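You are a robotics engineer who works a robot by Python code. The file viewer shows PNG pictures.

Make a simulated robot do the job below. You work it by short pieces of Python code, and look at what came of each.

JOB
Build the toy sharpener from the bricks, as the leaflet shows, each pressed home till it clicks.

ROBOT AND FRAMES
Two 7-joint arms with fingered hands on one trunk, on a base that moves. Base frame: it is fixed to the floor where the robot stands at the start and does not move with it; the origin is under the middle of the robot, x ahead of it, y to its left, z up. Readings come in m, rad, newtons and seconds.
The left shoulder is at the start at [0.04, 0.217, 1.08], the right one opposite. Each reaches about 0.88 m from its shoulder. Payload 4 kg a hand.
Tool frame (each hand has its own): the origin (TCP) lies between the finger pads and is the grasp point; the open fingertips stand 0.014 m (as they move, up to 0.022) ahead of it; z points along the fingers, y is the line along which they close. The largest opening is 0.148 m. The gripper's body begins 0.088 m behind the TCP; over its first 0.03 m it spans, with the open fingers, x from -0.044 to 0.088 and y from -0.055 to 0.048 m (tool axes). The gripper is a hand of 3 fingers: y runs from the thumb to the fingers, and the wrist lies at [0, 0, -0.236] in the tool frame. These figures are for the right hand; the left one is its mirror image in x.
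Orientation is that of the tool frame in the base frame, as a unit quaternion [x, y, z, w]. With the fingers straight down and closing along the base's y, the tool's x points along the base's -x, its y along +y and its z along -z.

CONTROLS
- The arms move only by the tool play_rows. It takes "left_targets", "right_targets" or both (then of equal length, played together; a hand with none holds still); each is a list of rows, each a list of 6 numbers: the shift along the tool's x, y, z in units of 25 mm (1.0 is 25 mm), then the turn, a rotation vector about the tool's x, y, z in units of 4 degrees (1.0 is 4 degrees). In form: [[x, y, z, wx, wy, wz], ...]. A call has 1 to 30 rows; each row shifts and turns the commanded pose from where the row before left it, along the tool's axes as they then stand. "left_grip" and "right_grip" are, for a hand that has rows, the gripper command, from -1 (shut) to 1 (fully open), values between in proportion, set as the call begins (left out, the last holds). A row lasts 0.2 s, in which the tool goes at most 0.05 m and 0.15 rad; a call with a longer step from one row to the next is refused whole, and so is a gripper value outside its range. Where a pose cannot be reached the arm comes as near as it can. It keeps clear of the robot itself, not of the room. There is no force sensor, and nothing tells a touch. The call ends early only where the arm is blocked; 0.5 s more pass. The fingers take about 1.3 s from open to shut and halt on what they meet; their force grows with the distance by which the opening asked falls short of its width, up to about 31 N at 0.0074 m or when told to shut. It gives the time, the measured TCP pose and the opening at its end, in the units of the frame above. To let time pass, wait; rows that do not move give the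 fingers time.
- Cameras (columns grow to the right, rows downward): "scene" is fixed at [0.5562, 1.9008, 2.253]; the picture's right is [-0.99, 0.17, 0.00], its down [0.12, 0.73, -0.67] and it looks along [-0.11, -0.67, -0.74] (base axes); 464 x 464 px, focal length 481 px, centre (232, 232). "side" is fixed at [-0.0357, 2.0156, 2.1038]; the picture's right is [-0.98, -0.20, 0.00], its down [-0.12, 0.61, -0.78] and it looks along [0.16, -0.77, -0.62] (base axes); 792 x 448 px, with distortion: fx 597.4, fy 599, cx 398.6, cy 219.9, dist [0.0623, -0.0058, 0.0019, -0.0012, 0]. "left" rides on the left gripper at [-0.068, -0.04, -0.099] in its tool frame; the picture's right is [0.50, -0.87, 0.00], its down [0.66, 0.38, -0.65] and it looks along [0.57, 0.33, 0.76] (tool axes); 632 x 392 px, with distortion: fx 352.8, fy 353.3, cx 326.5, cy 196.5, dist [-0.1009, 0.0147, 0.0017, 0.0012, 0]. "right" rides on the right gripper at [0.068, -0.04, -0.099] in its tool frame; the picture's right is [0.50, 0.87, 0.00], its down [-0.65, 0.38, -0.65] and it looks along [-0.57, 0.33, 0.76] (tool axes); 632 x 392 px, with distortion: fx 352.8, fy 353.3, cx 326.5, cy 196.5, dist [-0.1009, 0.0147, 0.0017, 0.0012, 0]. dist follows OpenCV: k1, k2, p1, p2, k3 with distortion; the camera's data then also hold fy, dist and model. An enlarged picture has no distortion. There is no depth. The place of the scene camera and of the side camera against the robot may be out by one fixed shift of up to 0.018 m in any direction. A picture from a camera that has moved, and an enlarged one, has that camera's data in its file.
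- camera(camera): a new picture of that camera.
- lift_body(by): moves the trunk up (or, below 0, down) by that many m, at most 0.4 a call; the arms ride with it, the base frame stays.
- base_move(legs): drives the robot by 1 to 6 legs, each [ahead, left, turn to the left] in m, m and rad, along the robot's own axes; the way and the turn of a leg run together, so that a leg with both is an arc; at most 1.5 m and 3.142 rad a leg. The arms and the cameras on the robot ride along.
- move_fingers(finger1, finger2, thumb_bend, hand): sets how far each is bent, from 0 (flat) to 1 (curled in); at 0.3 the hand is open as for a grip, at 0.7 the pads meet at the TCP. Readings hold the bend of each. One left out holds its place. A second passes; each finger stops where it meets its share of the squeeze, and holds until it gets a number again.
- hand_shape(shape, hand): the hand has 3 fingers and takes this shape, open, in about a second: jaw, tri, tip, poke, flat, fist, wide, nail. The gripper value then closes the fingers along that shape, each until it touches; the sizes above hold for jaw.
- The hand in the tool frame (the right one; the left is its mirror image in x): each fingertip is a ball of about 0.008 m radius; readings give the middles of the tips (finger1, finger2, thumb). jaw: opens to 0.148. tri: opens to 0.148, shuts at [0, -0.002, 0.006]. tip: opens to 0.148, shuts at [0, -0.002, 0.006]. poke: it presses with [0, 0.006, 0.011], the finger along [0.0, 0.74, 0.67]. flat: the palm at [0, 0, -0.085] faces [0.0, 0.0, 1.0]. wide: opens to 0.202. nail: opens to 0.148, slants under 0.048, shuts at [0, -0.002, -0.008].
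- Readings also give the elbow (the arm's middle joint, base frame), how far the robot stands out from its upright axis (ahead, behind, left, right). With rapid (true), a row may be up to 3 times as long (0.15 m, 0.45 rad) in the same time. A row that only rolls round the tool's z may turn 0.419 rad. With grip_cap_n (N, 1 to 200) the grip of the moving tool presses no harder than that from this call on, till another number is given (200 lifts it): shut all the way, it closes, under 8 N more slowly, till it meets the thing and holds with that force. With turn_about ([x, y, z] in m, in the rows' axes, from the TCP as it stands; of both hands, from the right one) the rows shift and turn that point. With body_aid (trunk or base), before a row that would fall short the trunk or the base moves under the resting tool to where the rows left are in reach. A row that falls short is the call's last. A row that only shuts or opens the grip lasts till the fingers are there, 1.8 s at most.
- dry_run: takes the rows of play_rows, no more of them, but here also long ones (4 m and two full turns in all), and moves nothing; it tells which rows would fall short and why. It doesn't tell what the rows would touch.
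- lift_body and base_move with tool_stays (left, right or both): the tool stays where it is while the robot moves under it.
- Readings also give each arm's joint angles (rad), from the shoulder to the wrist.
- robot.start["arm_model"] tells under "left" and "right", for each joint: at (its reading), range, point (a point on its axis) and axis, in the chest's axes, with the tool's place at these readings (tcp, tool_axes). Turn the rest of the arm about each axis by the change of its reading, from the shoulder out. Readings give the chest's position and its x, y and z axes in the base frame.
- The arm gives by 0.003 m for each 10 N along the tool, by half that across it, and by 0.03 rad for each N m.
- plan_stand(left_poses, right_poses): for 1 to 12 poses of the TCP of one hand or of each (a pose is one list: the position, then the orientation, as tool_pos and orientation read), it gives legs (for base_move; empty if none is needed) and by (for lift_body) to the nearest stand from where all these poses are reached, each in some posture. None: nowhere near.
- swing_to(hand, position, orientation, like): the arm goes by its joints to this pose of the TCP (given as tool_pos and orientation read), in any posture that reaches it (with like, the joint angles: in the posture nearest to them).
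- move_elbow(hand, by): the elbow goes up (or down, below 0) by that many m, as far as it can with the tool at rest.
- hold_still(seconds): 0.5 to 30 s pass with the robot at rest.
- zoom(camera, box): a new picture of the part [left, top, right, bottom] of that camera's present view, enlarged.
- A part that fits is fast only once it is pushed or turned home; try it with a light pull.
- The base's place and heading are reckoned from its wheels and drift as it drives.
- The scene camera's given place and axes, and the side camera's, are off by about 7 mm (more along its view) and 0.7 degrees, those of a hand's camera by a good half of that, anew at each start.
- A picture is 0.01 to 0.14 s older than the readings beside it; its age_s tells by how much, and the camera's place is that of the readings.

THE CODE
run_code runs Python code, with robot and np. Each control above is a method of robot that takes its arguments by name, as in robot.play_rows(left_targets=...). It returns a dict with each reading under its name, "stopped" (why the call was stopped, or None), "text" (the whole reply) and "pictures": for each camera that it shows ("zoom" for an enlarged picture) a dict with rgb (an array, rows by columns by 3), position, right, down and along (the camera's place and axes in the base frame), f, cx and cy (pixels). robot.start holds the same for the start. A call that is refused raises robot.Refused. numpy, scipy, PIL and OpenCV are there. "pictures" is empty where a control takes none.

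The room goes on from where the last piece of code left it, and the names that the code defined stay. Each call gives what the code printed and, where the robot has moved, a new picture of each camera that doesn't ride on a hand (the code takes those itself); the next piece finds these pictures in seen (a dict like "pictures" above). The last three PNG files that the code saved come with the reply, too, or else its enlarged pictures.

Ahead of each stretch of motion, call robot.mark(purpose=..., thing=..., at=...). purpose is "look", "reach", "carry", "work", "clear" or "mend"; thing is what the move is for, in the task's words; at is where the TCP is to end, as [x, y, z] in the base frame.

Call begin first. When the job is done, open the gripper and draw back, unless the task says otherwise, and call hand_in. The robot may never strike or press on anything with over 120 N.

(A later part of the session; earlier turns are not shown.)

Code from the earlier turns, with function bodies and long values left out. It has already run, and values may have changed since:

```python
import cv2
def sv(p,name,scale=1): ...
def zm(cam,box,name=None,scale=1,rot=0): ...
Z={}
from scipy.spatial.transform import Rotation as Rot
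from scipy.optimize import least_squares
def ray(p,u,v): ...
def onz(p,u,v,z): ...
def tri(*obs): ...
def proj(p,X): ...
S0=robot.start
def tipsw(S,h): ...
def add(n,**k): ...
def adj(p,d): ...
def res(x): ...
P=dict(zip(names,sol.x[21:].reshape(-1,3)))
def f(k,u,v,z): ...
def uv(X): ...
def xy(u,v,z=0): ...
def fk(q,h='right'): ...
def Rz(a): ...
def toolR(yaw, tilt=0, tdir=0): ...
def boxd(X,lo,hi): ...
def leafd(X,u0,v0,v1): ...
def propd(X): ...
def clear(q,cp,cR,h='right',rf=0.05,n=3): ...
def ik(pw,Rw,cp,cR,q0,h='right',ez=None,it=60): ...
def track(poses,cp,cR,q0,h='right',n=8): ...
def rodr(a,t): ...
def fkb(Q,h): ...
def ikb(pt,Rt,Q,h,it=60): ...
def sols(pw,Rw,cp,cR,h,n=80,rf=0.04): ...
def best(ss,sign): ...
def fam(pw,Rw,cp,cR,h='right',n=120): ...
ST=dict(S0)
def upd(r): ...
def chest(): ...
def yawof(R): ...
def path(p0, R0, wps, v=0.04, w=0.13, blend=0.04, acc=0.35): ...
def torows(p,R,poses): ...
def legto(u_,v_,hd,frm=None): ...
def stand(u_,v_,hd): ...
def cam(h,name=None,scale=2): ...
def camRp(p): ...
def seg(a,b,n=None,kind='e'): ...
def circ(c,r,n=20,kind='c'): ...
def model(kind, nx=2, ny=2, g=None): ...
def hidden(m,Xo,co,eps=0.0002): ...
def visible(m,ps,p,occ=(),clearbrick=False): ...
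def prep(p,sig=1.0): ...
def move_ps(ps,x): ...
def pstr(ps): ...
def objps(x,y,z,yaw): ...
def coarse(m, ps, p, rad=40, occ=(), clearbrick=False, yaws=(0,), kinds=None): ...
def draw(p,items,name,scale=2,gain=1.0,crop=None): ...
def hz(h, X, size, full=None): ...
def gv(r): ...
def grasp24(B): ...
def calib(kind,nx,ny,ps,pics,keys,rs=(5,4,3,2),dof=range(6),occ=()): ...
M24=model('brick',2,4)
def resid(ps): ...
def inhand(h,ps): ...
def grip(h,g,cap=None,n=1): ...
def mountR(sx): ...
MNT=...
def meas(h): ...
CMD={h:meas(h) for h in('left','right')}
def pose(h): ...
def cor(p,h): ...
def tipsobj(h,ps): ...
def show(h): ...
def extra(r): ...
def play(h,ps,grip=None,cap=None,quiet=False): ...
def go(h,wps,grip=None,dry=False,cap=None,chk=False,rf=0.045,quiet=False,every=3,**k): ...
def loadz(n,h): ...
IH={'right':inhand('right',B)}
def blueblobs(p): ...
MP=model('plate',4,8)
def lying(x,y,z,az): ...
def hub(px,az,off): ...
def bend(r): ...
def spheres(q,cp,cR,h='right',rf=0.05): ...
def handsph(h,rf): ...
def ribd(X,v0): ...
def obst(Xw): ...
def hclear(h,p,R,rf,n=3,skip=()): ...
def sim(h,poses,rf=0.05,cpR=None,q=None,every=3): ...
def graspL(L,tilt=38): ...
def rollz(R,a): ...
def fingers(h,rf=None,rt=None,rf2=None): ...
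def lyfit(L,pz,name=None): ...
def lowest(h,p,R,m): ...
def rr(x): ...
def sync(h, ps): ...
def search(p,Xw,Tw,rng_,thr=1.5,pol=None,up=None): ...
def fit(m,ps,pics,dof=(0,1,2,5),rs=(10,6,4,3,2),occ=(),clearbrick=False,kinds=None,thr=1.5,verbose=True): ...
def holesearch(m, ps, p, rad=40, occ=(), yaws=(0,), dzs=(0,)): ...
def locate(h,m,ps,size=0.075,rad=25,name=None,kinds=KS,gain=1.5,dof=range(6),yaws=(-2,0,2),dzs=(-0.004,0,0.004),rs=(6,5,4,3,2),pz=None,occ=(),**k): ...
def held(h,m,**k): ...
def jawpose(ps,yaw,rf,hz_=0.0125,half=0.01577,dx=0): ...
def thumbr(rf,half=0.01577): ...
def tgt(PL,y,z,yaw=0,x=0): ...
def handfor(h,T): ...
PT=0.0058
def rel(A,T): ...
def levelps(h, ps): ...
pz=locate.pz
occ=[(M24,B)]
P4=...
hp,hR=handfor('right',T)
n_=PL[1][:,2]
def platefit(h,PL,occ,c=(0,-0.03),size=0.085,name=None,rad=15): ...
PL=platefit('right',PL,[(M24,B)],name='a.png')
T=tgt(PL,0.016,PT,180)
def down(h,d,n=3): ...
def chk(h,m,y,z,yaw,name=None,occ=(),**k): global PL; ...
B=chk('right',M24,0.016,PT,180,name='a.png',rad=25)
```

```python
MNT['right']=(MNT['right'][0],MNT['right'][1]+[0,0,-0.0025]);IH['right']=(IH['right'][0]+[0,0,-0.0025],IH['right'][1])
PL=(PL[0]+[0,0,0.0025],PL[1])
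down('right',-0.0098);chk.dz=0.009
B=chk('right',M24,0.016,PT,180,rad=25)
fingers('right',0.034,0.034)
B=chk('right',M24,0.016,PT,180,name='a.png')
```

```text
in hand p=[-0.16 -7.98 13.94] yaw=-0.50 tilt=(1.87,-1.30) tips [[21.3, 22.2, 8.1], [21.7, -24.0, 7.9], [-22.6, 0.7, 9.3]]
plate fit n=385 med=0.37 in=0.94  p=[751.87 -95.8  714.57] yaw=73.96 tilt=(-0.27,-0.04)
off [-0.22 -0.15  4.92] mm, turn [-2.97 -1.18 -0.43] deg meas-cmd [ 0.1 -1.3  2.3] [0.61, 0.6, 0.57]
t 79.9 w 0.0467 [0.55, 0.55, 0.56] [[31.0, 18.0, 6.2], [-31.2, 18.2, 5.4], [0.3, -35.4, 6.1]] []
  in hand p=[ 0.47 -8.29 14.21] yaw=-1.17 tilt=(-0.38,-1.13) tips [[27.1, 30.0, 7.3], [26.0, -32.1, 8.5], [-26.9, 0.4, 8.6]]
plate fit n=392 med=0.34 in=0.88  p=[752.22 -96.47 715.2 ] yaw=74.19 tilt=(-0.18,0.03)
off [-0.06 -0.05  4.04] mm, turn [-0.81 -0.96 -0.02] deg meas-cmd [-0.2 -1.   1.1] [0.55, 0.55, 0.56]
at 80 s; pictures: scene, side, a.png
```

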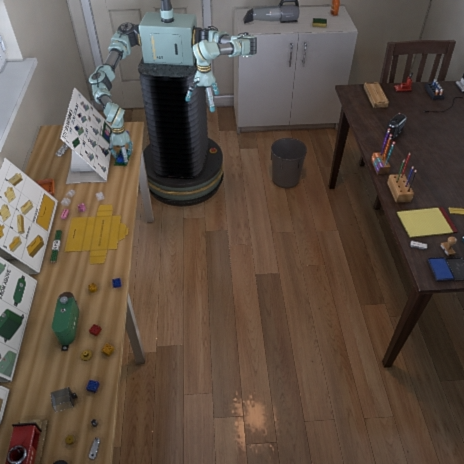

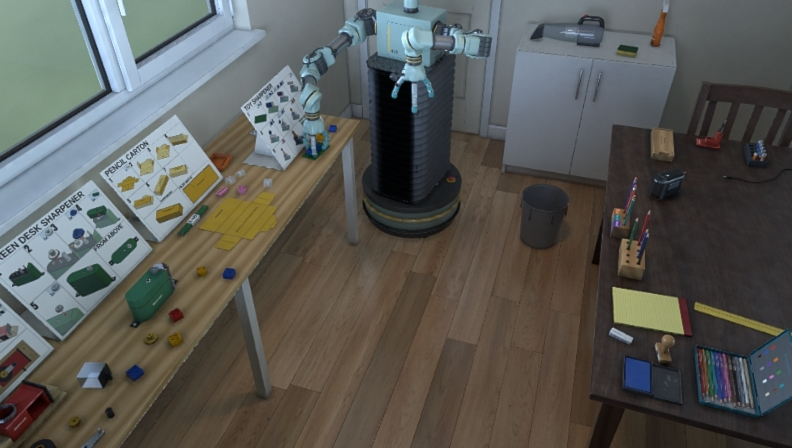

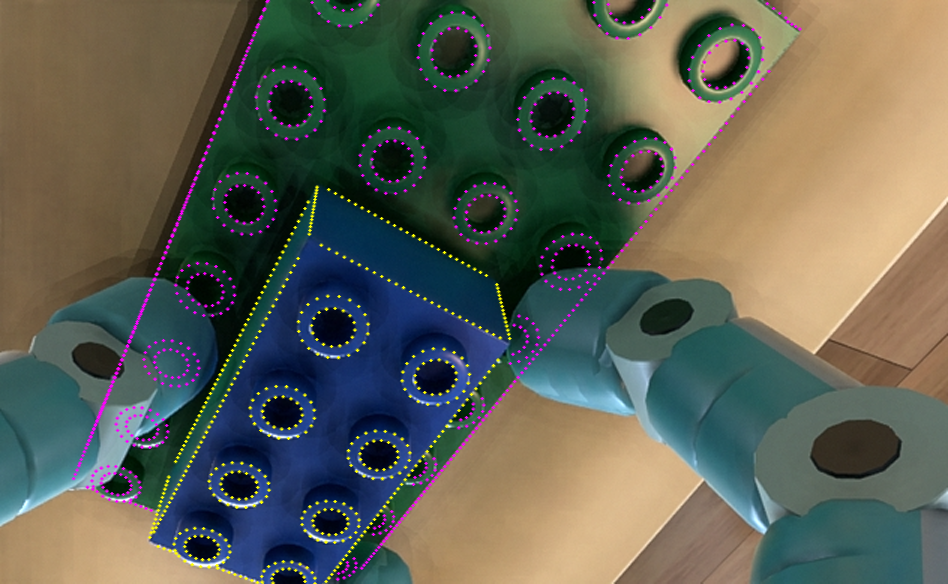

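```python
p,R=pose('right');play('right',[(p+[0,0,0.003]-R[:,1]*0.0005,R),(p+[0,0,0.0058]-R[:,1]*0.001,R)],quiet=True)
IH['right']=inhand('right',B)
grip('right',gv(0.0225),15)
B=chk('right',M24,0.016,PT,180,name='a.png')
```

```text
t 82.0 w 0.0382 [0.67, 0.66, 0.58] [[0.0119, 0.0132, 0.0017], [-0.0123, 0.0134, 0.0019], [-0.0001, -0.0286, 0.006]] []
  in hand p=[-0.04 -6.67 19.53] yaw=0.40 tilt=(-1.90,-1.89) tips [[20.3, 12.7, 16.8], [20.7, -11.5, 17.4], [-21.5, 0.2, 14.2]]
plate fit n=399 med=0.34 in=0.92  p=[751.53 -95.36 714.9 ] yaw=72.95 tilt=(-0.18,0.03)
off [-0.1   0.19  4.83] mm, turn [ 0.73 -1.73 -0.37] deg meas-cmd [-0.1 -1.   2.4] [0.67, 0.66, 0.58]
at 82 s; pictures: scene, side, a.png
```

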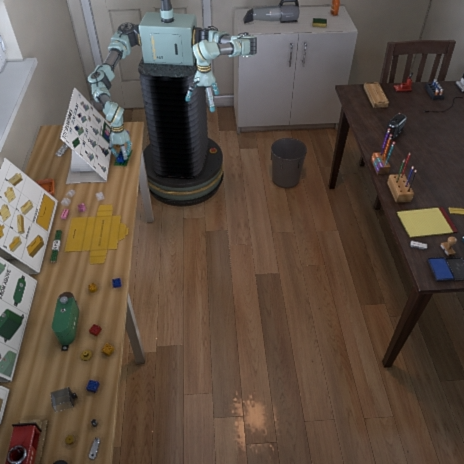

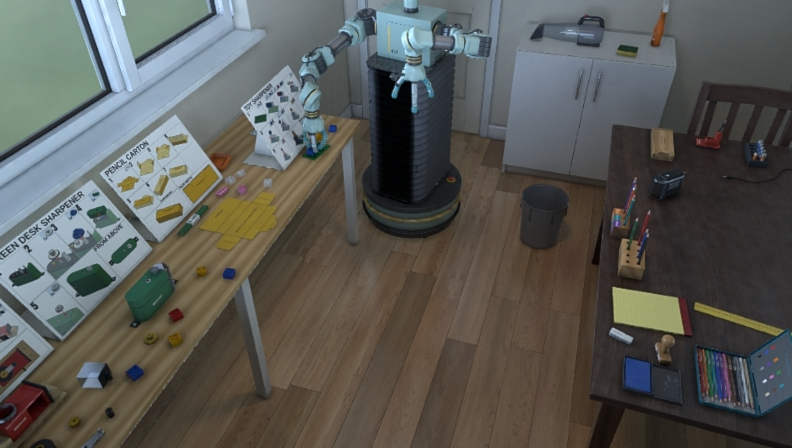

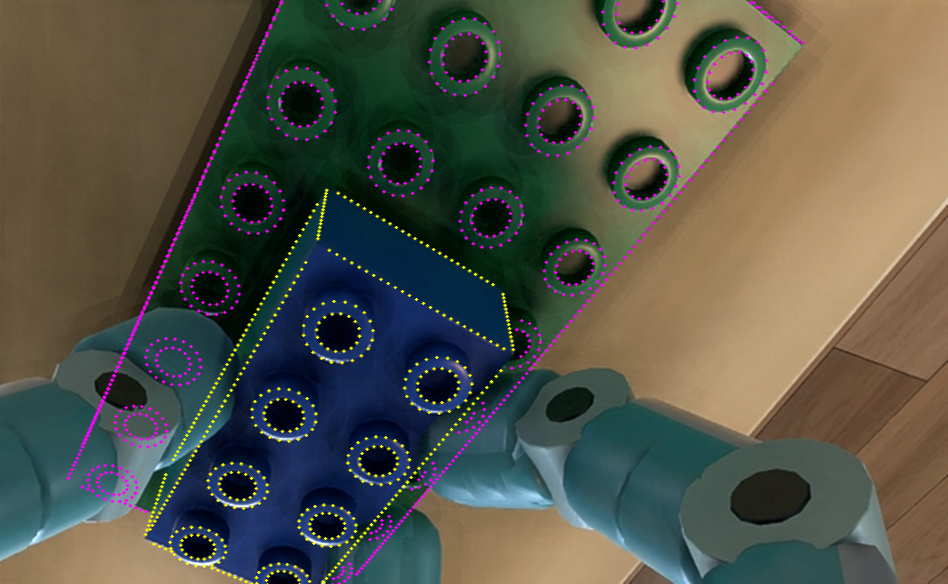

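```python
down('right',0.004);chk.dz=-0.001
B=chk('right',M24,0.016,PT,180,name='a.png',rad=25);print(ST['right_fingertips'])
```

```text
in hand p=[-0.09 -7.5  19.35] yaw=0.34 tilt=(-1.14,-1.16) tips [[19.5, 12.8, 17.1], [19.7, -11.2, 17.0], [-20.8, 0.1, 13.8]]
plate fit n=396 med=0.35 in=0.95  p=[752.31 -95.76 712.28] yaw=72.54 tilt=(-0.11,-0.06)
off [ 0.06 -0.02  3.61] mm, turn [ 0.04 -0.92  0.11] deg meas-cmd [-0.   0.7  3. ] [0.67, 0.67, 0.58]
[[0.0122, 0.0117, 0.0016], [-0.0117, 0.0118, 0.0022], [-0.0001, -0.0286, 0.006]]
at 83 s; pictures: scene, side, a.png
```

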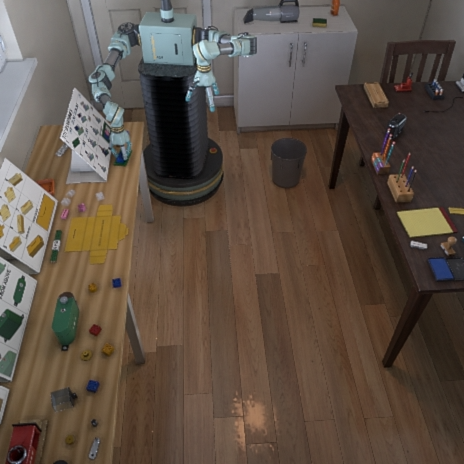

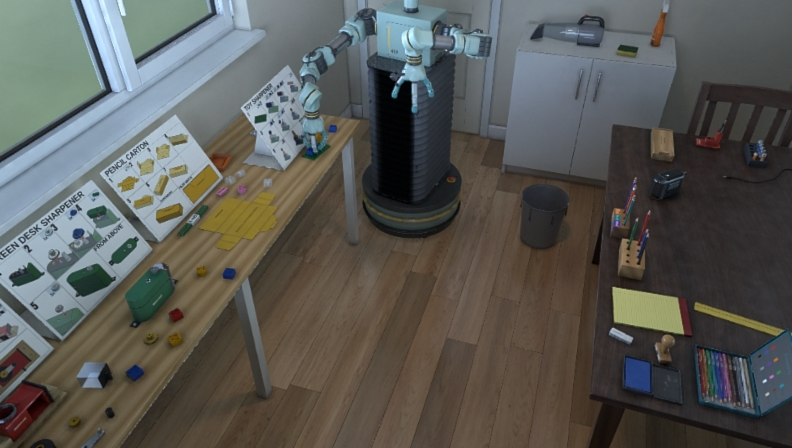

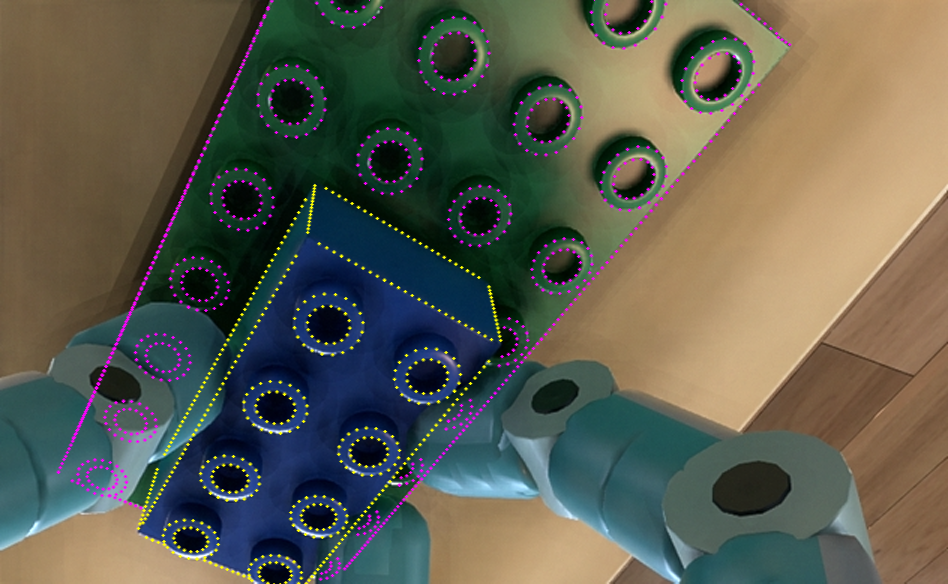

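```python
down('right',0.004);chk.dz=-0.001
B=chk('right',M24,0.016,PT,180,name='a.png',rad=25);print(ST['right_fingertips'])
```

```text
in hand p=[-0.07 -7.79 19.23] yaw=0.39 tilt=(-1.35,-1.03) tips [[19.7, 12.8, 17.0], [20.0, -11.1, 16.9], [-20.6, 0.1, 13.6]]
plate fit n=399 med=0.34 in=0.94  p=[752.58 -95.94 708.62] yaw=72.48 tilt=(-0.16,0.19)
off [ 0.09 -0.05  3.46] mm, turn [ 0.03 -0.9   0.12] deg meas-cmd [-0.3  0.8  6.6] [0.67, 0.67, 0.58]
[[0.0122, 0.0117, 0.0016], [-0.0117, 0.0118, 0.0022], [-0.0001, -0.0286, 0.006]]
at 84 s; pictures: scene, side, a.png
```

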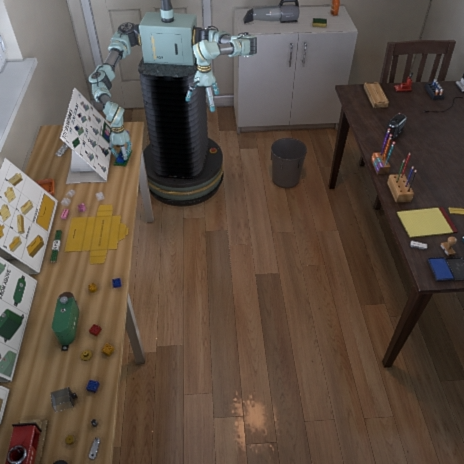

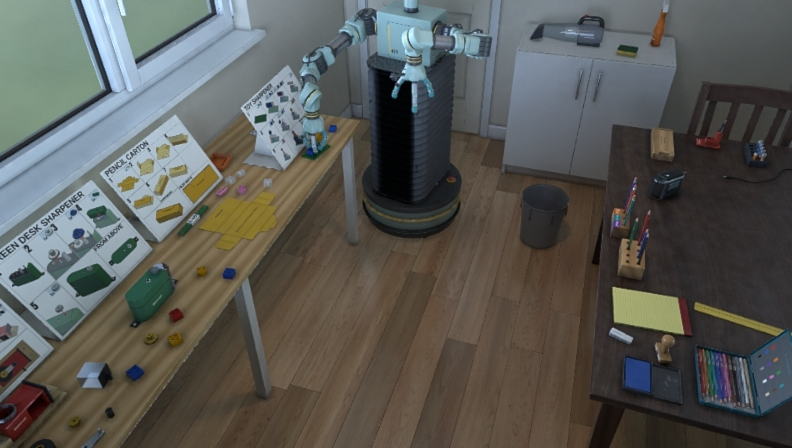

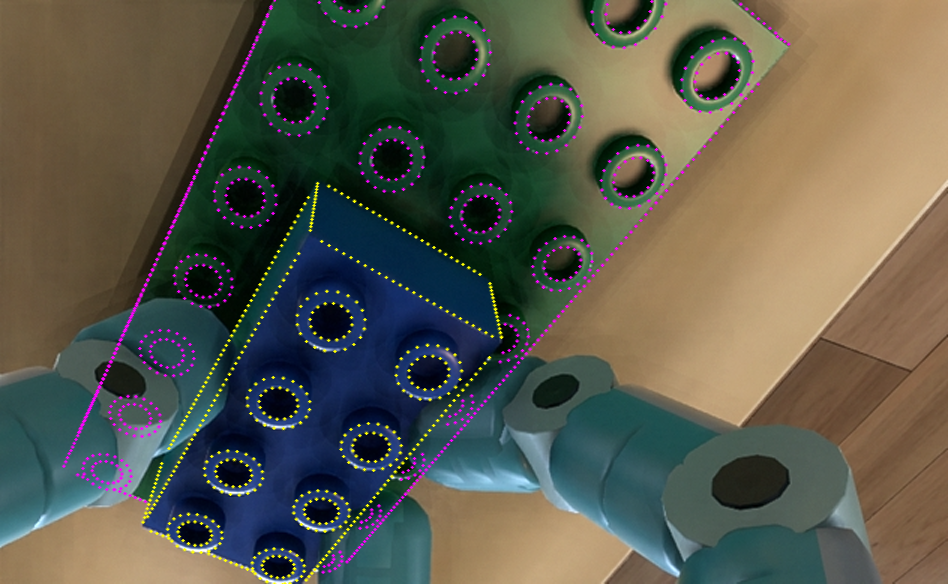

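```python
down('right',0.004);chk.dz=-0.002
B=chk('right',M24,0.016,PT,180,name='a.png',rad=25);print(ST['right_fingertips'])
```

```text
in hand p=[ 0.19 -8.41 18.87] yaw=0.29 tilt=(-1.47,-0.81) tips [[20.9, 12.8, 16.7], [20.5, -11.4, 16.7], [-22.7, 0.0, 13.2]]
plate fit n=391 med=0.36 in=0.91  p=[753.1  -96.41 705.2 ] yaw=72.59 tilt=(-0.07,0.26)
off [ 0.08 -0.07  3.27] mm, turn [ 0.05 -0.61  0.11] deg meas-cmd [-0.6  0.7 11.5] [0.67, 0.67, 0.58]
[[0.0124, 0.0123, 0.0016], [-0.0117, 0.0118, 0.0022], [0.0, -0.0313, 0.006]]
at 85 s; pictures: scene, side, a.png
```

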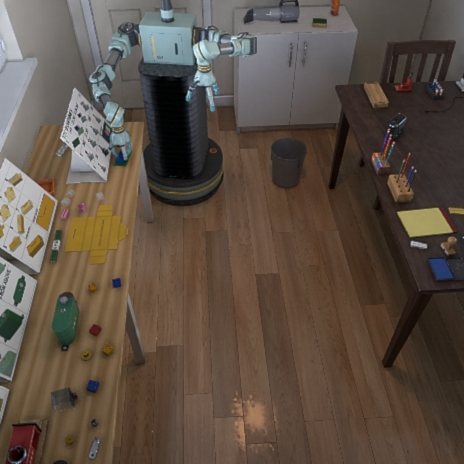

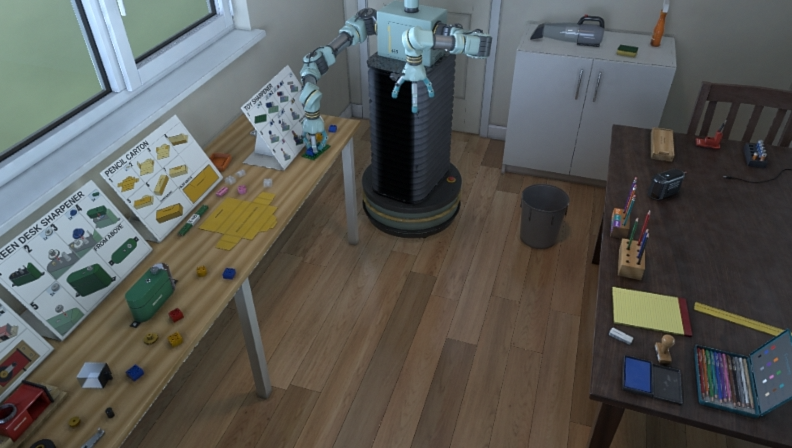

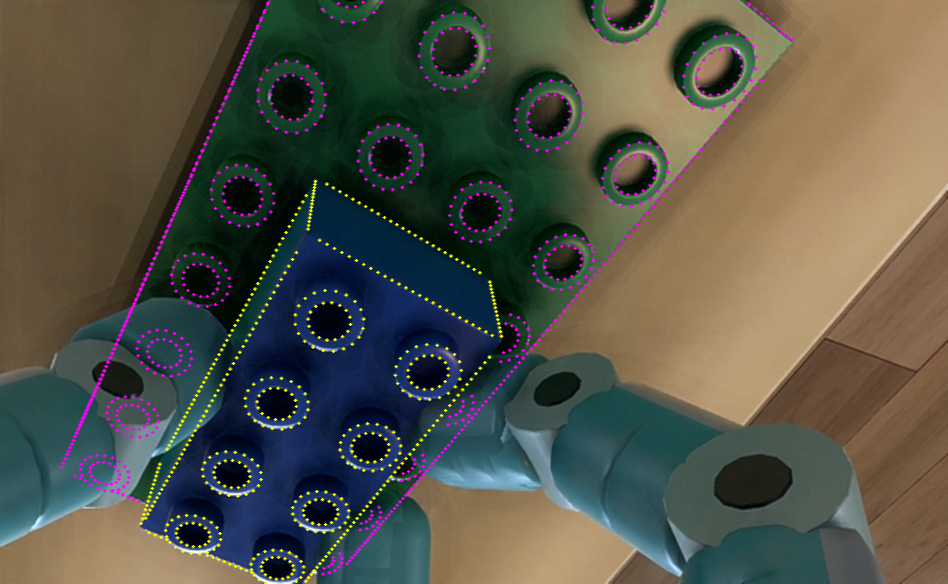

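```python
down('right',0.004);chk.dz=-0.002
B=chk('right',M24,0.016,PT,180,name='a.png',rad=25);print(ST['right_fingertips'],ST['chest position'],ST['chest axes'][2])
Z['x']=zm('side',[255,115,387,190],'b.png',1.5)
```

```text
in hand p=[ 0.71 -7.01 15.78] yaw=0.18 tilt=(-3.42,-2.49) tips [[21.0, 10.7, 13.6], [20.4, -10.0, 14.5], [-21.0, -0.0, 11.4]]
plate fit n=388 med=0.38 in=0.94  p=[751.5  -96.44 705.49] yaw=72.73 tilt=(0.25,0.21)
off [-0.01  0.03  2.06] mm, turn [ 1.96 -1.97  0.04] deg meas-cmd [ 0.5  0.2 10.1] [0.68, 0.68, 0.58]
[[0.0105, 0.0134, 0.0007], [-0.0103, 0.0127, 0.001], [0.0001, -0.0285, 0.0053]] [0.424, -0.6453, 1.0807] [-0.0002, 0.0031, 1.0]
at 86 s; pictures: scene, side, a.png, b.png
```

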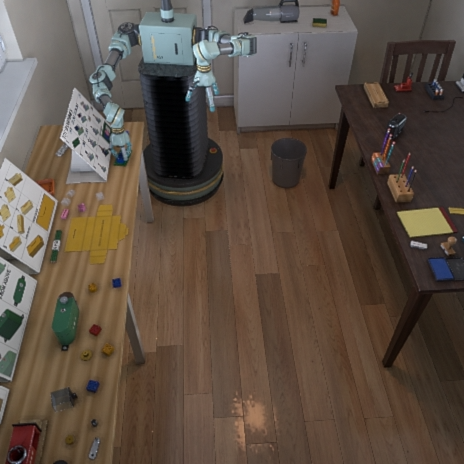

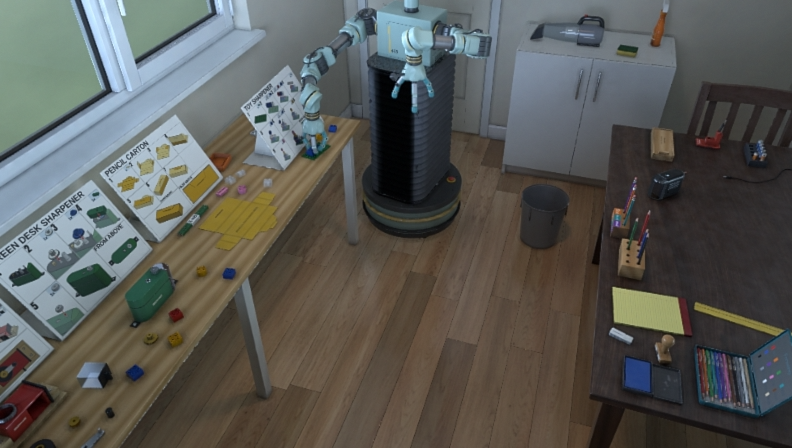

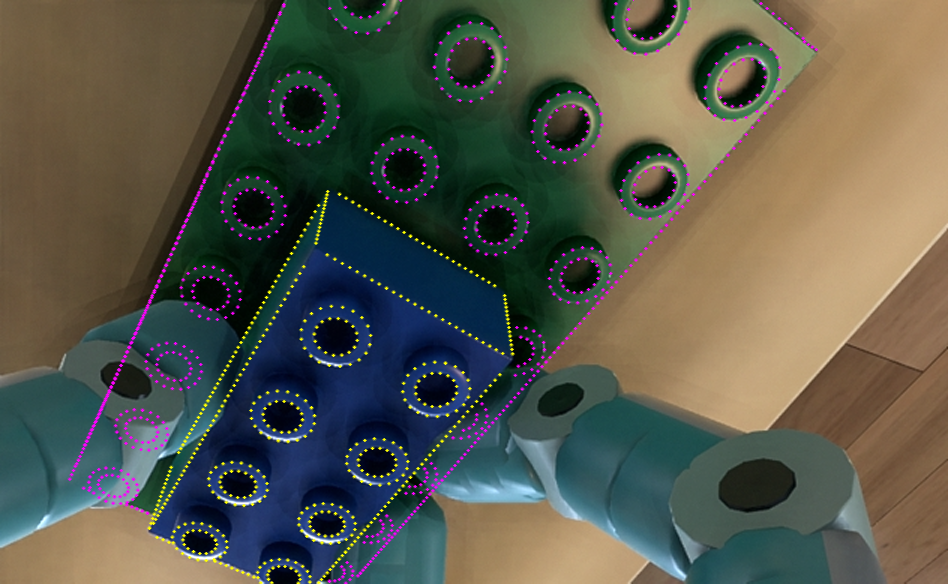

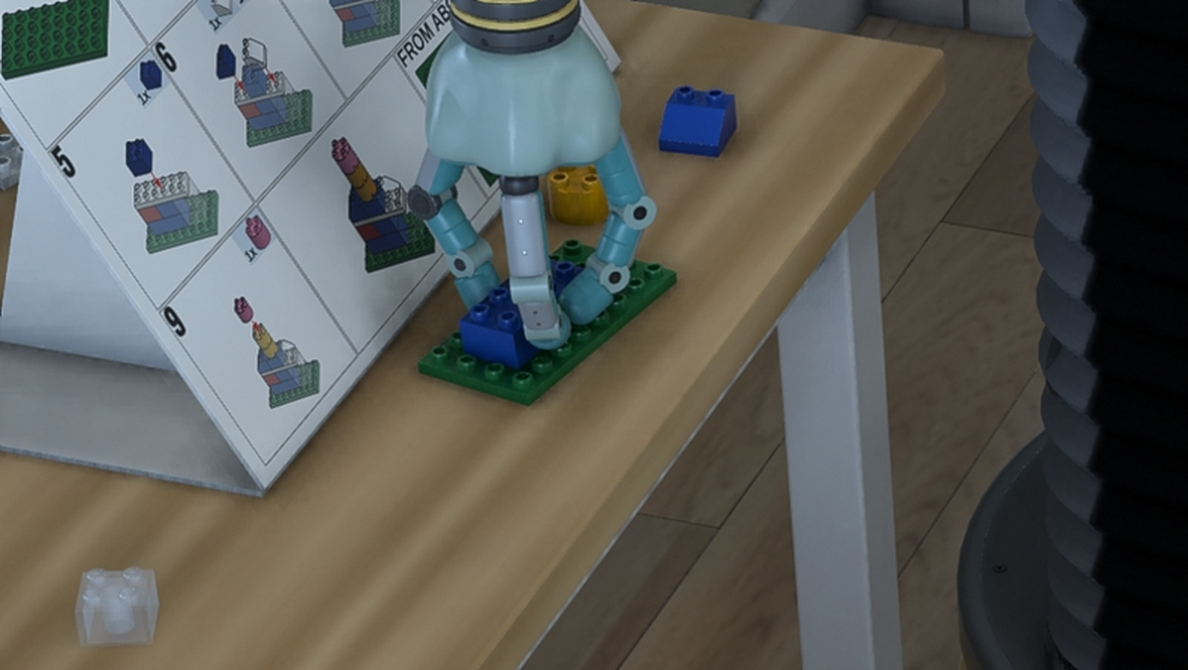

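```python
down('right',-0.009,2);PL=(PL[0]+[0,0,0.009],PL[1])
p,R=pose('right');T=tgt(PL,0.016,PT)
top=T[0]+[0,0,0.0238+0.014]      # TCP height at which shut tips touch the seated brick's studs
play('right',[(p,R),(p,R),(p+[0,0,0.006],R),(p+[0,0,0.018],R),(top+[0,0,0.011],R)],grip=gv(0.034))
print(p,top)
IH['right']=inhand('right',(T[0]+[0,0,0.002],T[1]@Rz(np.pi)))
B=chk('right',M24,0.016,PT,180,name='a.png',rad=25)
```

```text
right p [ 0.7582 -0.0824  0.7683] uv [ 0.763 -0.     0.768] yaw 163.0 meas-cmd [ 1.9 -1.3 -0.7] [-0.04  0.27  0.01] w 0.0505 q [ 1.36  0.3  -1.35  0.97 -2.45  1.9   1.61] elb [ 0.86 -0.27  1.01] t 89.0
[ 0.7496 -0.0787  0.738 ] [ 0.7563 -0.0811  0.758 ]
  in hand p=[-0.38  0.99 45.56] yaw=0.41 tilt=(-3.12,-2.14) tips [[17.8, 33.1, 37.5], [16.9, -26.5, 40.4], [-33.8, 2.4, 41.1]]
plate fit n=426 med=0.34 in=0.95  p=[751.27 -94.95 715.92] yaw=72.49 tilt=(-0.27,-0.04)
off [ 0.07 -0.03  1.71] mm, turn [ 2.06 -2.04  0.06] deg meas-cmd [ 1.9 -1.3 -0.7] [0.56, 0.56, 0.56]
at 89 s; pictures: scene, side, a.png
```

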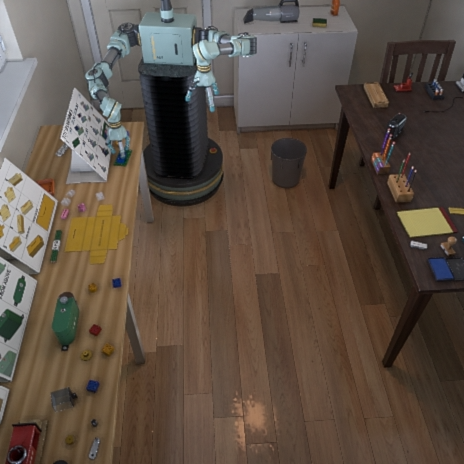

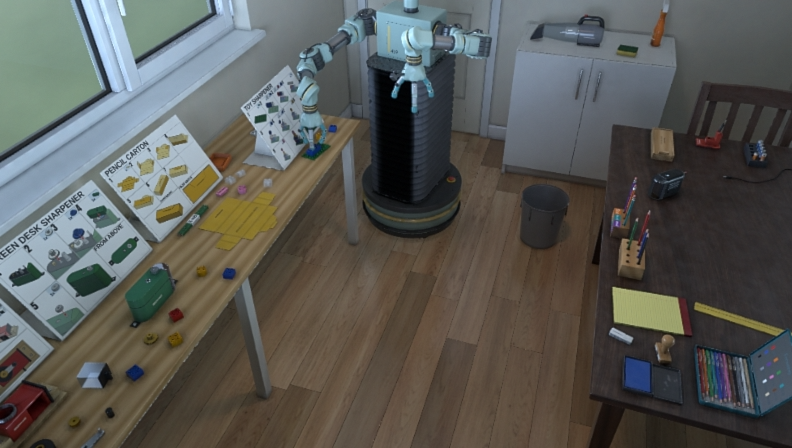

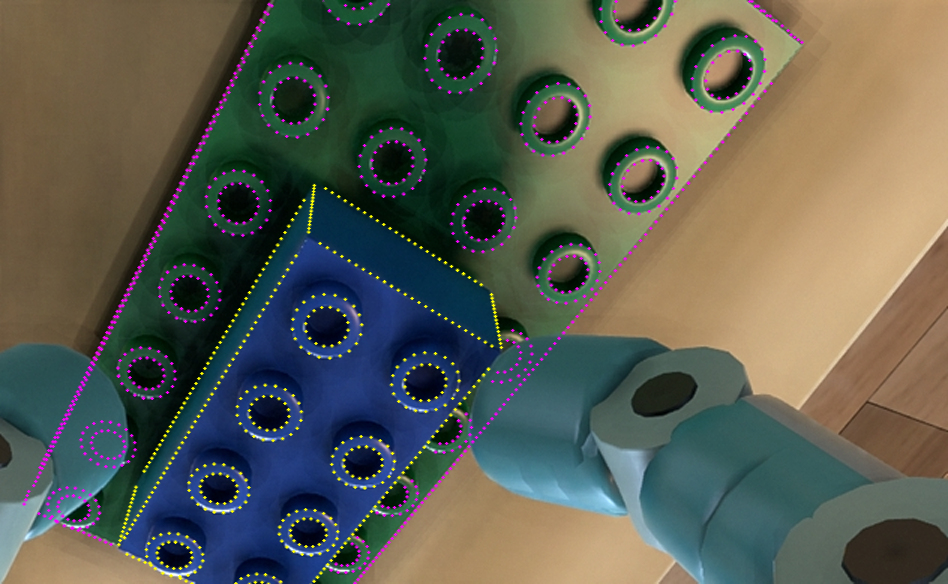

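```python
T=tgt(PL,0.016,PT);top=T[0]+[0,0,0.0238+0.014];p,R=pose('right')
robot.mark(purpose='work',thing='blue 2x4 brick',at=list(map(float,top)))
play('right',[(top+[0,0,d],R) for d in(0.011,0.010,0.008,0.005,0.002,-0.002,-0.006,-0.010,-0.013,-0.015)],grip=-1)
print(ST['right_fingertips'],ST['right_bend'])
IH['right']=inhand('right',(B[0]-[0,0,0.015+0.001],B[1]));chk.dz=-0.015
B=chk('right',M24,0.016,PT,180,name='a.png',rad=25)
```

```text
right p [ 0.7562 -0.0793  0.759 ] uv [0.76  0.003 0.759] yaw 163.0 meas-cmd [ 0.1  0.4 14.4] [0.83 0.06 0.01] w 0.0003 q [ 1.34  0.27 -1.35  0.93 -2.45  1.86  1.6 ] elb [ 0.85 -0.27  1.01] t 91.2
[[0.0047, 0.0031, 0.0063], [-0.005, 0.0044, 0.0046], [0.0001, -0.0061, 0.0056]] [0.7, 0.71, 0.7]
  in hand p=[ 2.82 -1.62 37.24] yaw=0.41 tilt=(-1.35,-0.39) tips [[4.9, 2.6, 30.9], [6.3, -7.0, 32.8], [-4.2, -2.0, 31.7]]
plate fit n=453 med=0.34 in=0.92  p=[752.59 -97.95 701.63] yaw=72.58 tilt=(-0.06,0.83)
off [ 0.27 -0.34  0.06] mm, turn [-0.62 -0.36  0.01] deg meas-cmd [ 0.1  0.4 14.4] [0.7, 0.71, 0.7]
at 91 s; pictures: scene, side, a.png
```

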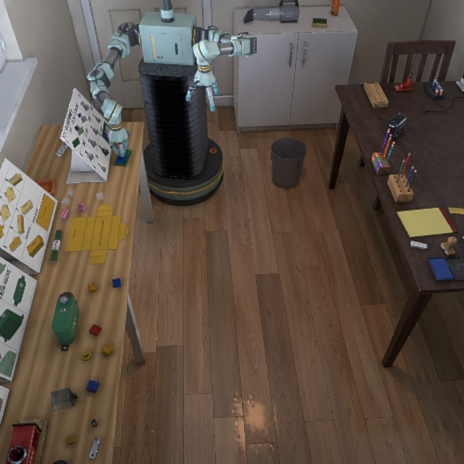

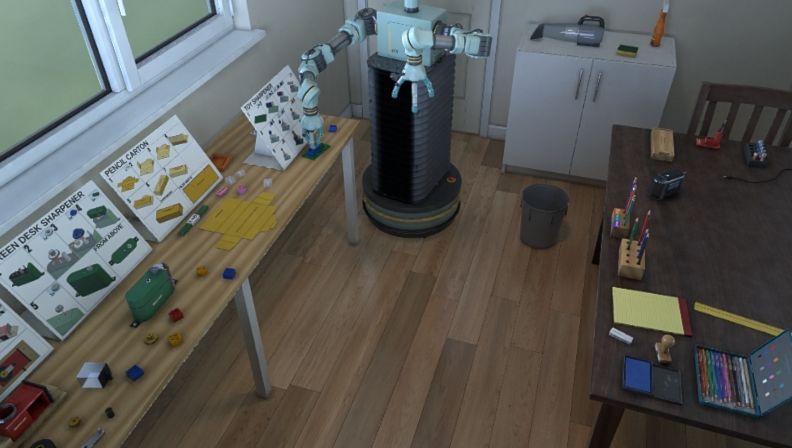

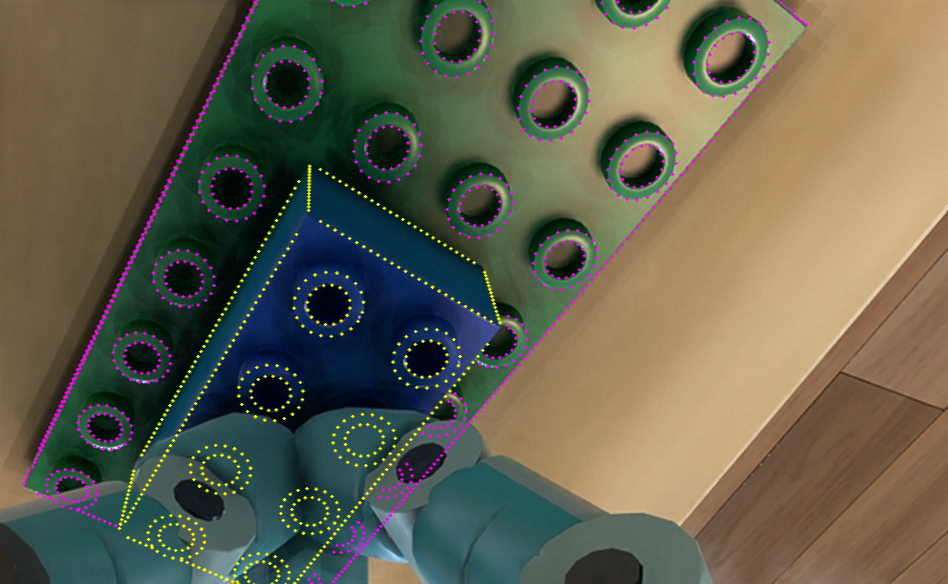

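```python
robot.mark(purpose='clear',thing='blue 2x4 brick',at=list(map(float,xy(0.90,-0.34,1.04))))
p,R=pose('right');play('right',[(p+[0,0,d],R) for d in(0.006,0.016,0.028)],quiet=True)
go('right',[(p+[0,0,0.06],R)],grip=gv(0.05),v=0.015)
PL=(PL[0]+[0,0,0.0145],PL[1])
def seat(h,m,y,z,yaw,others=(),name=None,size=0.085,c=None,**k):
    global PL
    T=tgt(PL,y,z,yaw);occ=[(m,T)]+list(others)
    PL=platefit(h,PL,occ,c=c or(0,y*0.5),size=0.12,rad=20);pp=locate.pz;T=tgt(PL,y,z,yaw)
    Bh=locate(h,m,T,rad=0,verbose=False,size=size,**k);print('brick',fit.txt,rel(Bh,T))
    if name:draw(locate.pz,[(m,Bh),(MP,PL,(255,0,255),occ)],name,gain=1.3,scale=1.5)
    return Bh
B=seat('right',M24,0.016,PT,0,name='a.png')
```

```text
right p [ 0.7576 -0.0815  0.8038] uv [0.762 0.001 0.804] yaw 163.0 meas-cmd [ 1.5 -1.8 -0.8] [0.05 0.34 0.01] w 0.0834 q [ 1.41  0.3  -1.34  0.99 -2.47  1.98  1.57] elb [ 0.86 -0.27  1.03] t 93.8
plate fit n=566 med=0.31 in=0.94  p=[750.77 -94.23 715.83] yaw=72.53 tilt=(-0.34,0.05)
brick fit n=138 med=0.12 in=1.00  off [-0.03  0.04 -0.01] mm, turn [-0.09  0.06  0.04] deg
at 94 s; pictures: scene, side, a.png
```

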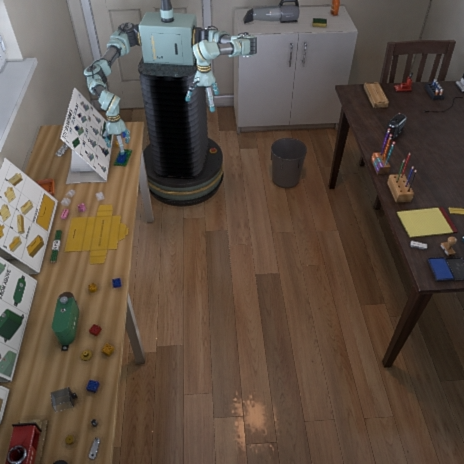

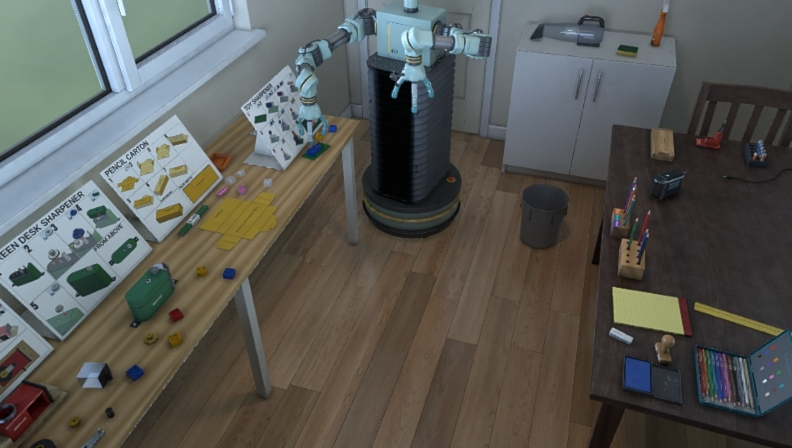

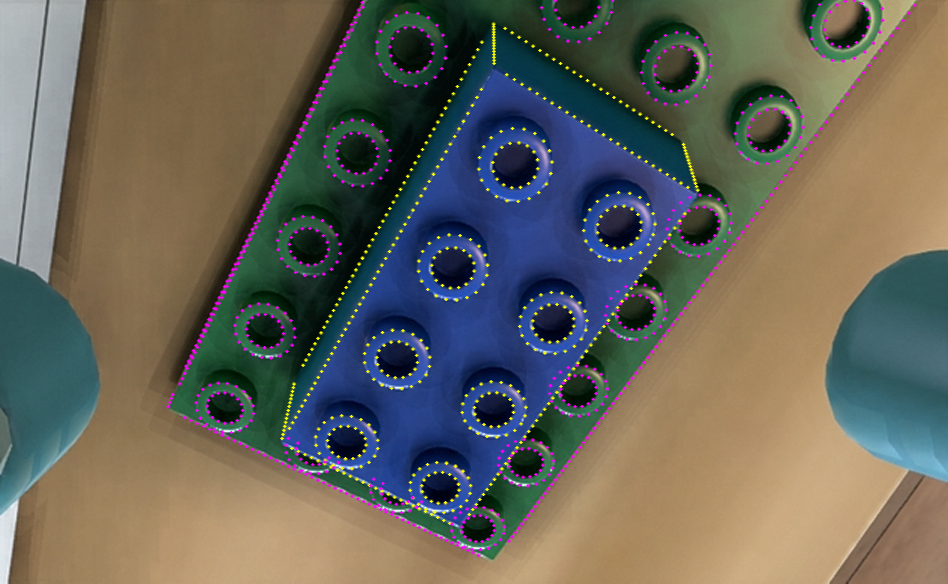

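```python
p,R=pose('right')
W=[(xy(0.75,-0.05,0.98),R),(xy(0.90,-0.34,1.04),toolR(185))]
q=sim('right',path(p,R,W),rf=0.05,every=100)
def arc(frm,leg,n=12):
    out=[];x,y,a=frm
    for s in np.linspace(0,1,n):
        t=leg[2]*s;d=np.array(leg[:2])*s
        if abs(t)>1e-6:d=np.array([[np.sin(t),-(1-np.cos(t))],[1-np.cos(t),np.sin(t)]])/t@d
        d=Rz(a)[:2,:2]@d;out.append((x+d[0],y+d[1],a+t))
    return out
def drivecheck(legs,qs=None,frm=None,rf=0.06):
    frm=frm or ST['robot x, y, heading'];qs=qs or {h:np.array(ST[h+'_joint angles']) for h in('left','right')};worst=(9,);wb=9;cz=ST['chest position'][2]
    for leg in legs:
        A=arc(frm,leg,20);frm=A[-1]
        for x,y,a in A:
            X=uv([x,y,0.7]);wb=min(wb,float(boxd(X,[0.668,-0.33,0.68],[1.235,2.5,0.72])))
            for h in qs: worst=min(worst,clear(qs[h],np.array([x,y,cz]),Rz(a),h,rf)[0]+(h,))
    print('end',uv([frm[0],frm[1],0]).round(3),round(np.degrees(frm[2])+6.2,1),'base centre to bench >=',round(wb,3),'arms',worst)
leg=legto(0.385,0.13,-10);print(leg);drivecheck([leg],{'right':q,'left':np.array(ST['left_joint angles'])},rf=0.082)
```

```text
0 [ 0.759 -0.002  0.818] [ 1.43  0.29 -1.34  0.97 -2.47  2.    1.56] 0.0 [ 0.86 -0.27  1.04] [(0.054, 'leaf', 'Ttip'), (0.088, 'table', 'Ftip'), (0.098, 'rib', 'elbow')]
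14 [ 0.9  -0.34  1.04] [ 2.02  1.21 -1.4   2.11 -2.17  2.6   1.13] 0.0 [ 1.06 -0.53  1.15] [(0.083, 'leaf', 'Ttip'), (0.117, 'sill', 'elbow'), (0.119, 'wall', 'elbow')]
worst (0.054, 'leaf', 'Ttip', 0)
[0.35822085798573206, 0.7348469011466432, -1.5507433388230814]
end [0.385 0.13  0.   ] -10.0 base centre to bench >= 0.283 arms (0.079, 'leaf', 'Ttip', 'left')
at 94 s; pictures: none, as the robot has not moved
```

```python
go('right',W)
def drive(legs):
    x0,y0,a0=ST['robot x, y, heading'];r=upd(robot.base_move(legs=legs));x1,y1,a1=ST['robot x, y, heading'];Rr=Rz(a1-a0)
    for h in CMD: CMD[h]=(np.array([x1,y1,0])+Rr@(CMD[h][0]-[x0,y0,0]),Rr@CMD[h][1])
    print('base',uv([x1,y1,0]).round(3),round(np.degrees(a1)+6.2,1),extra(r),'t',ST['clock']);return r
robot.mark(purpose='reach',thing='clear 2x2 brick',at=[0.866,0.185,0.733])
drive([leg]);show('left');show('right')
p=cam('left','a.png',2)
```

```text
right p [ 0.8607 -0.4347  1.0416] uv [ 0.903 -0.339  1.042] yaw -174.9 meas-cmd [2.7 0.5 1.6] [-0.18  0.48  0.11] w 0.0835 q [ 2.05  1.22 -1.42  2.11 -2.16  2.61  1.11] elb [ 1.07 -0.54  1.15] t 98.1
base [0.357 0.138 0.   ] -4.0 ['cut short: leg 1'] t 102.8
left p [0.9364 0.2692 1.0206] uv [0.902 0.369 1.021] yaw 79.8 meas-cmd [-0.9 -1.4  1.1] [ 0.01 -0.05 -0.05] w 0.1479 q [ 1.97  0.73 -1.64  1.49 -2.09  2.24 -1.6 ] elb [0.7  0.55 1.19] t 102.8
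right p [ 0.6359 -0.3086  1.0409] uv [ 0.666 -0.238  1.041] yaw 102.1 meas-cmd [-1.  -4.4  0.9] [ 0.44  0.16 -0.09] w 0.0835 q [ 2.05  1.22 -1.42  2.11 -2.16  2.61  1.11] elb [ 0.49 -0.42  1.15] t 102.8
at 103 s; pictures: scene, side, a.png
```

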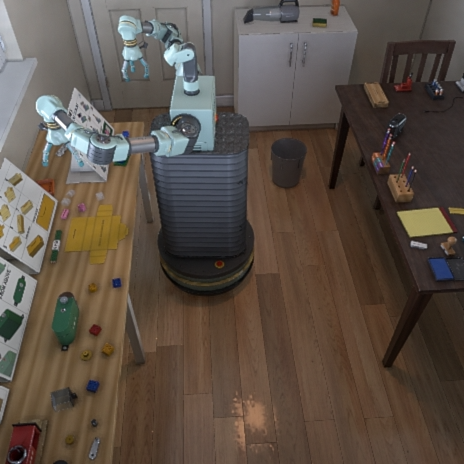

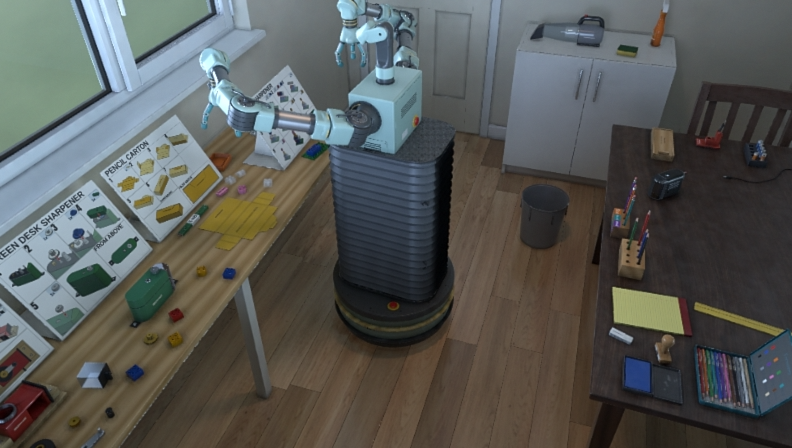

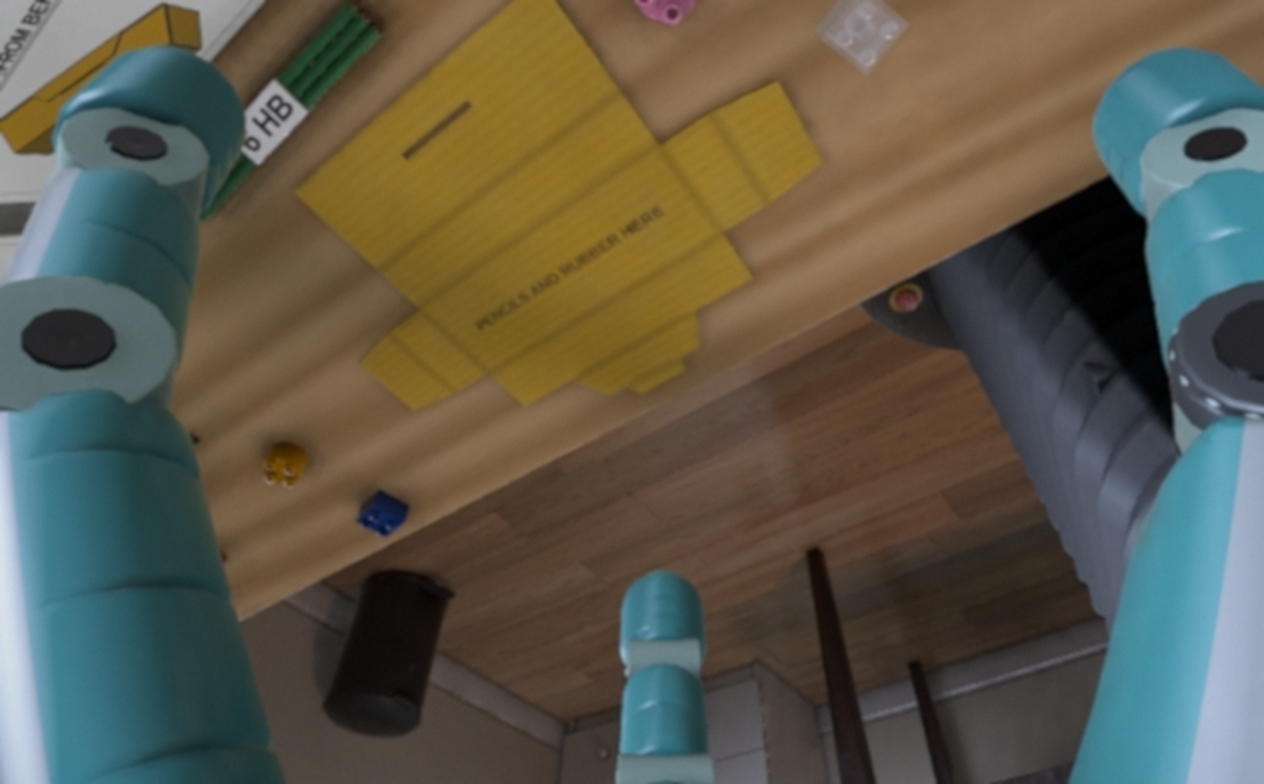

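```python
def hubc(p,u,v,rad):
    im=np.array(p['rgb']).astype(np.float32).sum(-1);im=cv2.resize(im,None,fx=4,fy=4,interpolation=cv2.INTER_CUBIC);u*=2;v*=2;rad*=2
    x0,y0=max(0,u-rad),max(0,v-rad);sub=im[y0:v+rad,x0:u+rad];d=np.median(im[v-4:v+4,u-4:u+4]);b=np.percentile(sub,85)
    n,lab,st,cen=cv2.connectedComponentsWithStats((sub<(d+b)/2).astype(np.uint8));k=lab[v-y0,u-x0];return (cen[k]+[x0,y0]+0.5)/4,st[k,4]
pr=S0['pictures']['right'];pl=S0['pictures']['left']
def tcam(raw,R,t):
    q=dict(raw);q['position']=t;q['right'],q['down'],q['along']=R.T;return q
cr=tcam(pr,*MNT['right'])
def onplane(c,uvp,az,off):
    er=np.array([np.cos(np.radians(az)),np.sin(np.radians(az)),0]);n=np.cross([0,0,1],er);n*=np.sign(n@c['position']);o,d=ray(c,*uvp);return o+d*(off-o@n)/(d@n)
pts=[]
for (ur,vr,az,off,rad),(ul,vl) in[((168,188,270,0.0095,42),(1215,144)),((1123,185,30,0.0095,42),(137,143)),((1167,366,30,0.011,60),(68,338))]:
    a,s1=hubc(pr,ur,vr,rad);b,s2=hubc(pl,ul,vl,rad);X=onplane(cr,a,az,off);print(a,b,s1,s2,X);pts.append((X*[-1,1,1],b))
def tipcol(p,u0,v0):
    im=np.array(p['rgb']).astype(np.float32);s=im[...,2]-im[...,0];out=[]
    for v in(v0+22,v0+75):
        row=s[v-2:v+3].mean(0);m=np.where(row[u0-40:u0+40]>15)[0];out.append((u0-40+(m.min()+m.max()+1)/2,v+0.5))
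    col=s[:,u0-3:u0+4].mean(1);vv=np.arange(v0-8,v0+8);top=np.interp(15,col[vv],vv+0.5) if np.all(np.diff(col[vv])>-5) else vv[np.argmax(col[vv]>15)];return out,top
o1,t1=tipcol(pr,325,283);o2,t2=tipcol(pl,330,285);print(o1,t1,o2,t2)
def atr(c,uvp,r):
    er=np.array([np.cos(np.radians(150)),np.sin(np.radians(150)),0]);o,d=ray(c,*uvp);return o+d*(r-o@er)/(d@er)
Xt=atr(cr,(o1[0][0],t1),0.076);pts.append((Xt*[-1,1,1],(o2[0][0],t2)));print(Xt)
Xk=atr(cr,o1[1],0.062)*[-1,1,1];print(Xk)
def rr(x):
    c=tcam(pl,mountR(-1)@Rot.from_rotvec(x[3:]).as_matrix(),np.array([-0.068,-0.04,-0.099])+x[:3])
    return np.concatenate([(proj(c,X)[0]-u)/0.5 for X,u in pts]+[[(proj(c,Xk)[0,0]-o2[1][0])/0.7],x[:3]/0.004,x[3:]/0.005])
so=least_squares(rr,np.zeros(6));print(so.x,so.fun.round(1))
MNT['left']=(mountR(-1)@Rot.from_rotvec(so.x[3:]).as_matrix(),np.array([-0.068,-0.04,-0.099])+so.x[:3]);print(MNT['left'][1],MNT['right'][1])
full=cor(cam('left'),'left')
for n,(a,b) in dict(cA=(779,83),cB=(822,160),cD=(752,275),cE=(297,191)).items(): print(n,(onz(full,a/2,b/2,0.715)-P[n])*1000)
```

```text
[84.159  93.5106] [607.9204  71.9744] 4950 6580 [ 0.0095 -0.0773 -0.018 ]
[561.4005  93.0638] [68.4257 71.8805] 5406 6404 [ 0.0714  0.0302 -0.0188]
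[583.5733 183.3786] [ 34.4911 169.959 ] 13430 18312 [ 0.0622  0.0232 -0.0505]
[(np.float64(325.0), 305.5), (np.float64(316.5), 358.5)] 284.26923065072685 [(np.float64(330.5), 307.5), (np.float64(331.5), 360.5)] 285.14393942056716
[-0.0657  0.0382  0.0102]
[ 0.0553  0.0282 -0.0367]
[ 0.002   0.0043  0.005  -0.0094 -0.003  -0.0087] [-2.9  3.4  0.7 -1.7 -2.8 -0.7 -0.4 -1.3 12.1  0.5  1.1  1.3 -1.9 -0.6 -1.7]
[-0.066  -0.0357 -0.094 ] [ 0.0725 -0.0408 -0.1013]
cA [-9.6732 17.3248  0.2157]
cB [-7.733  16.9957  0.2449]
cD [-9.1656 16.2741  0.1557]
cE [-13.9517  20.7064   0.0867]
at 103 s; pictures: none, as the robot has not moved
```

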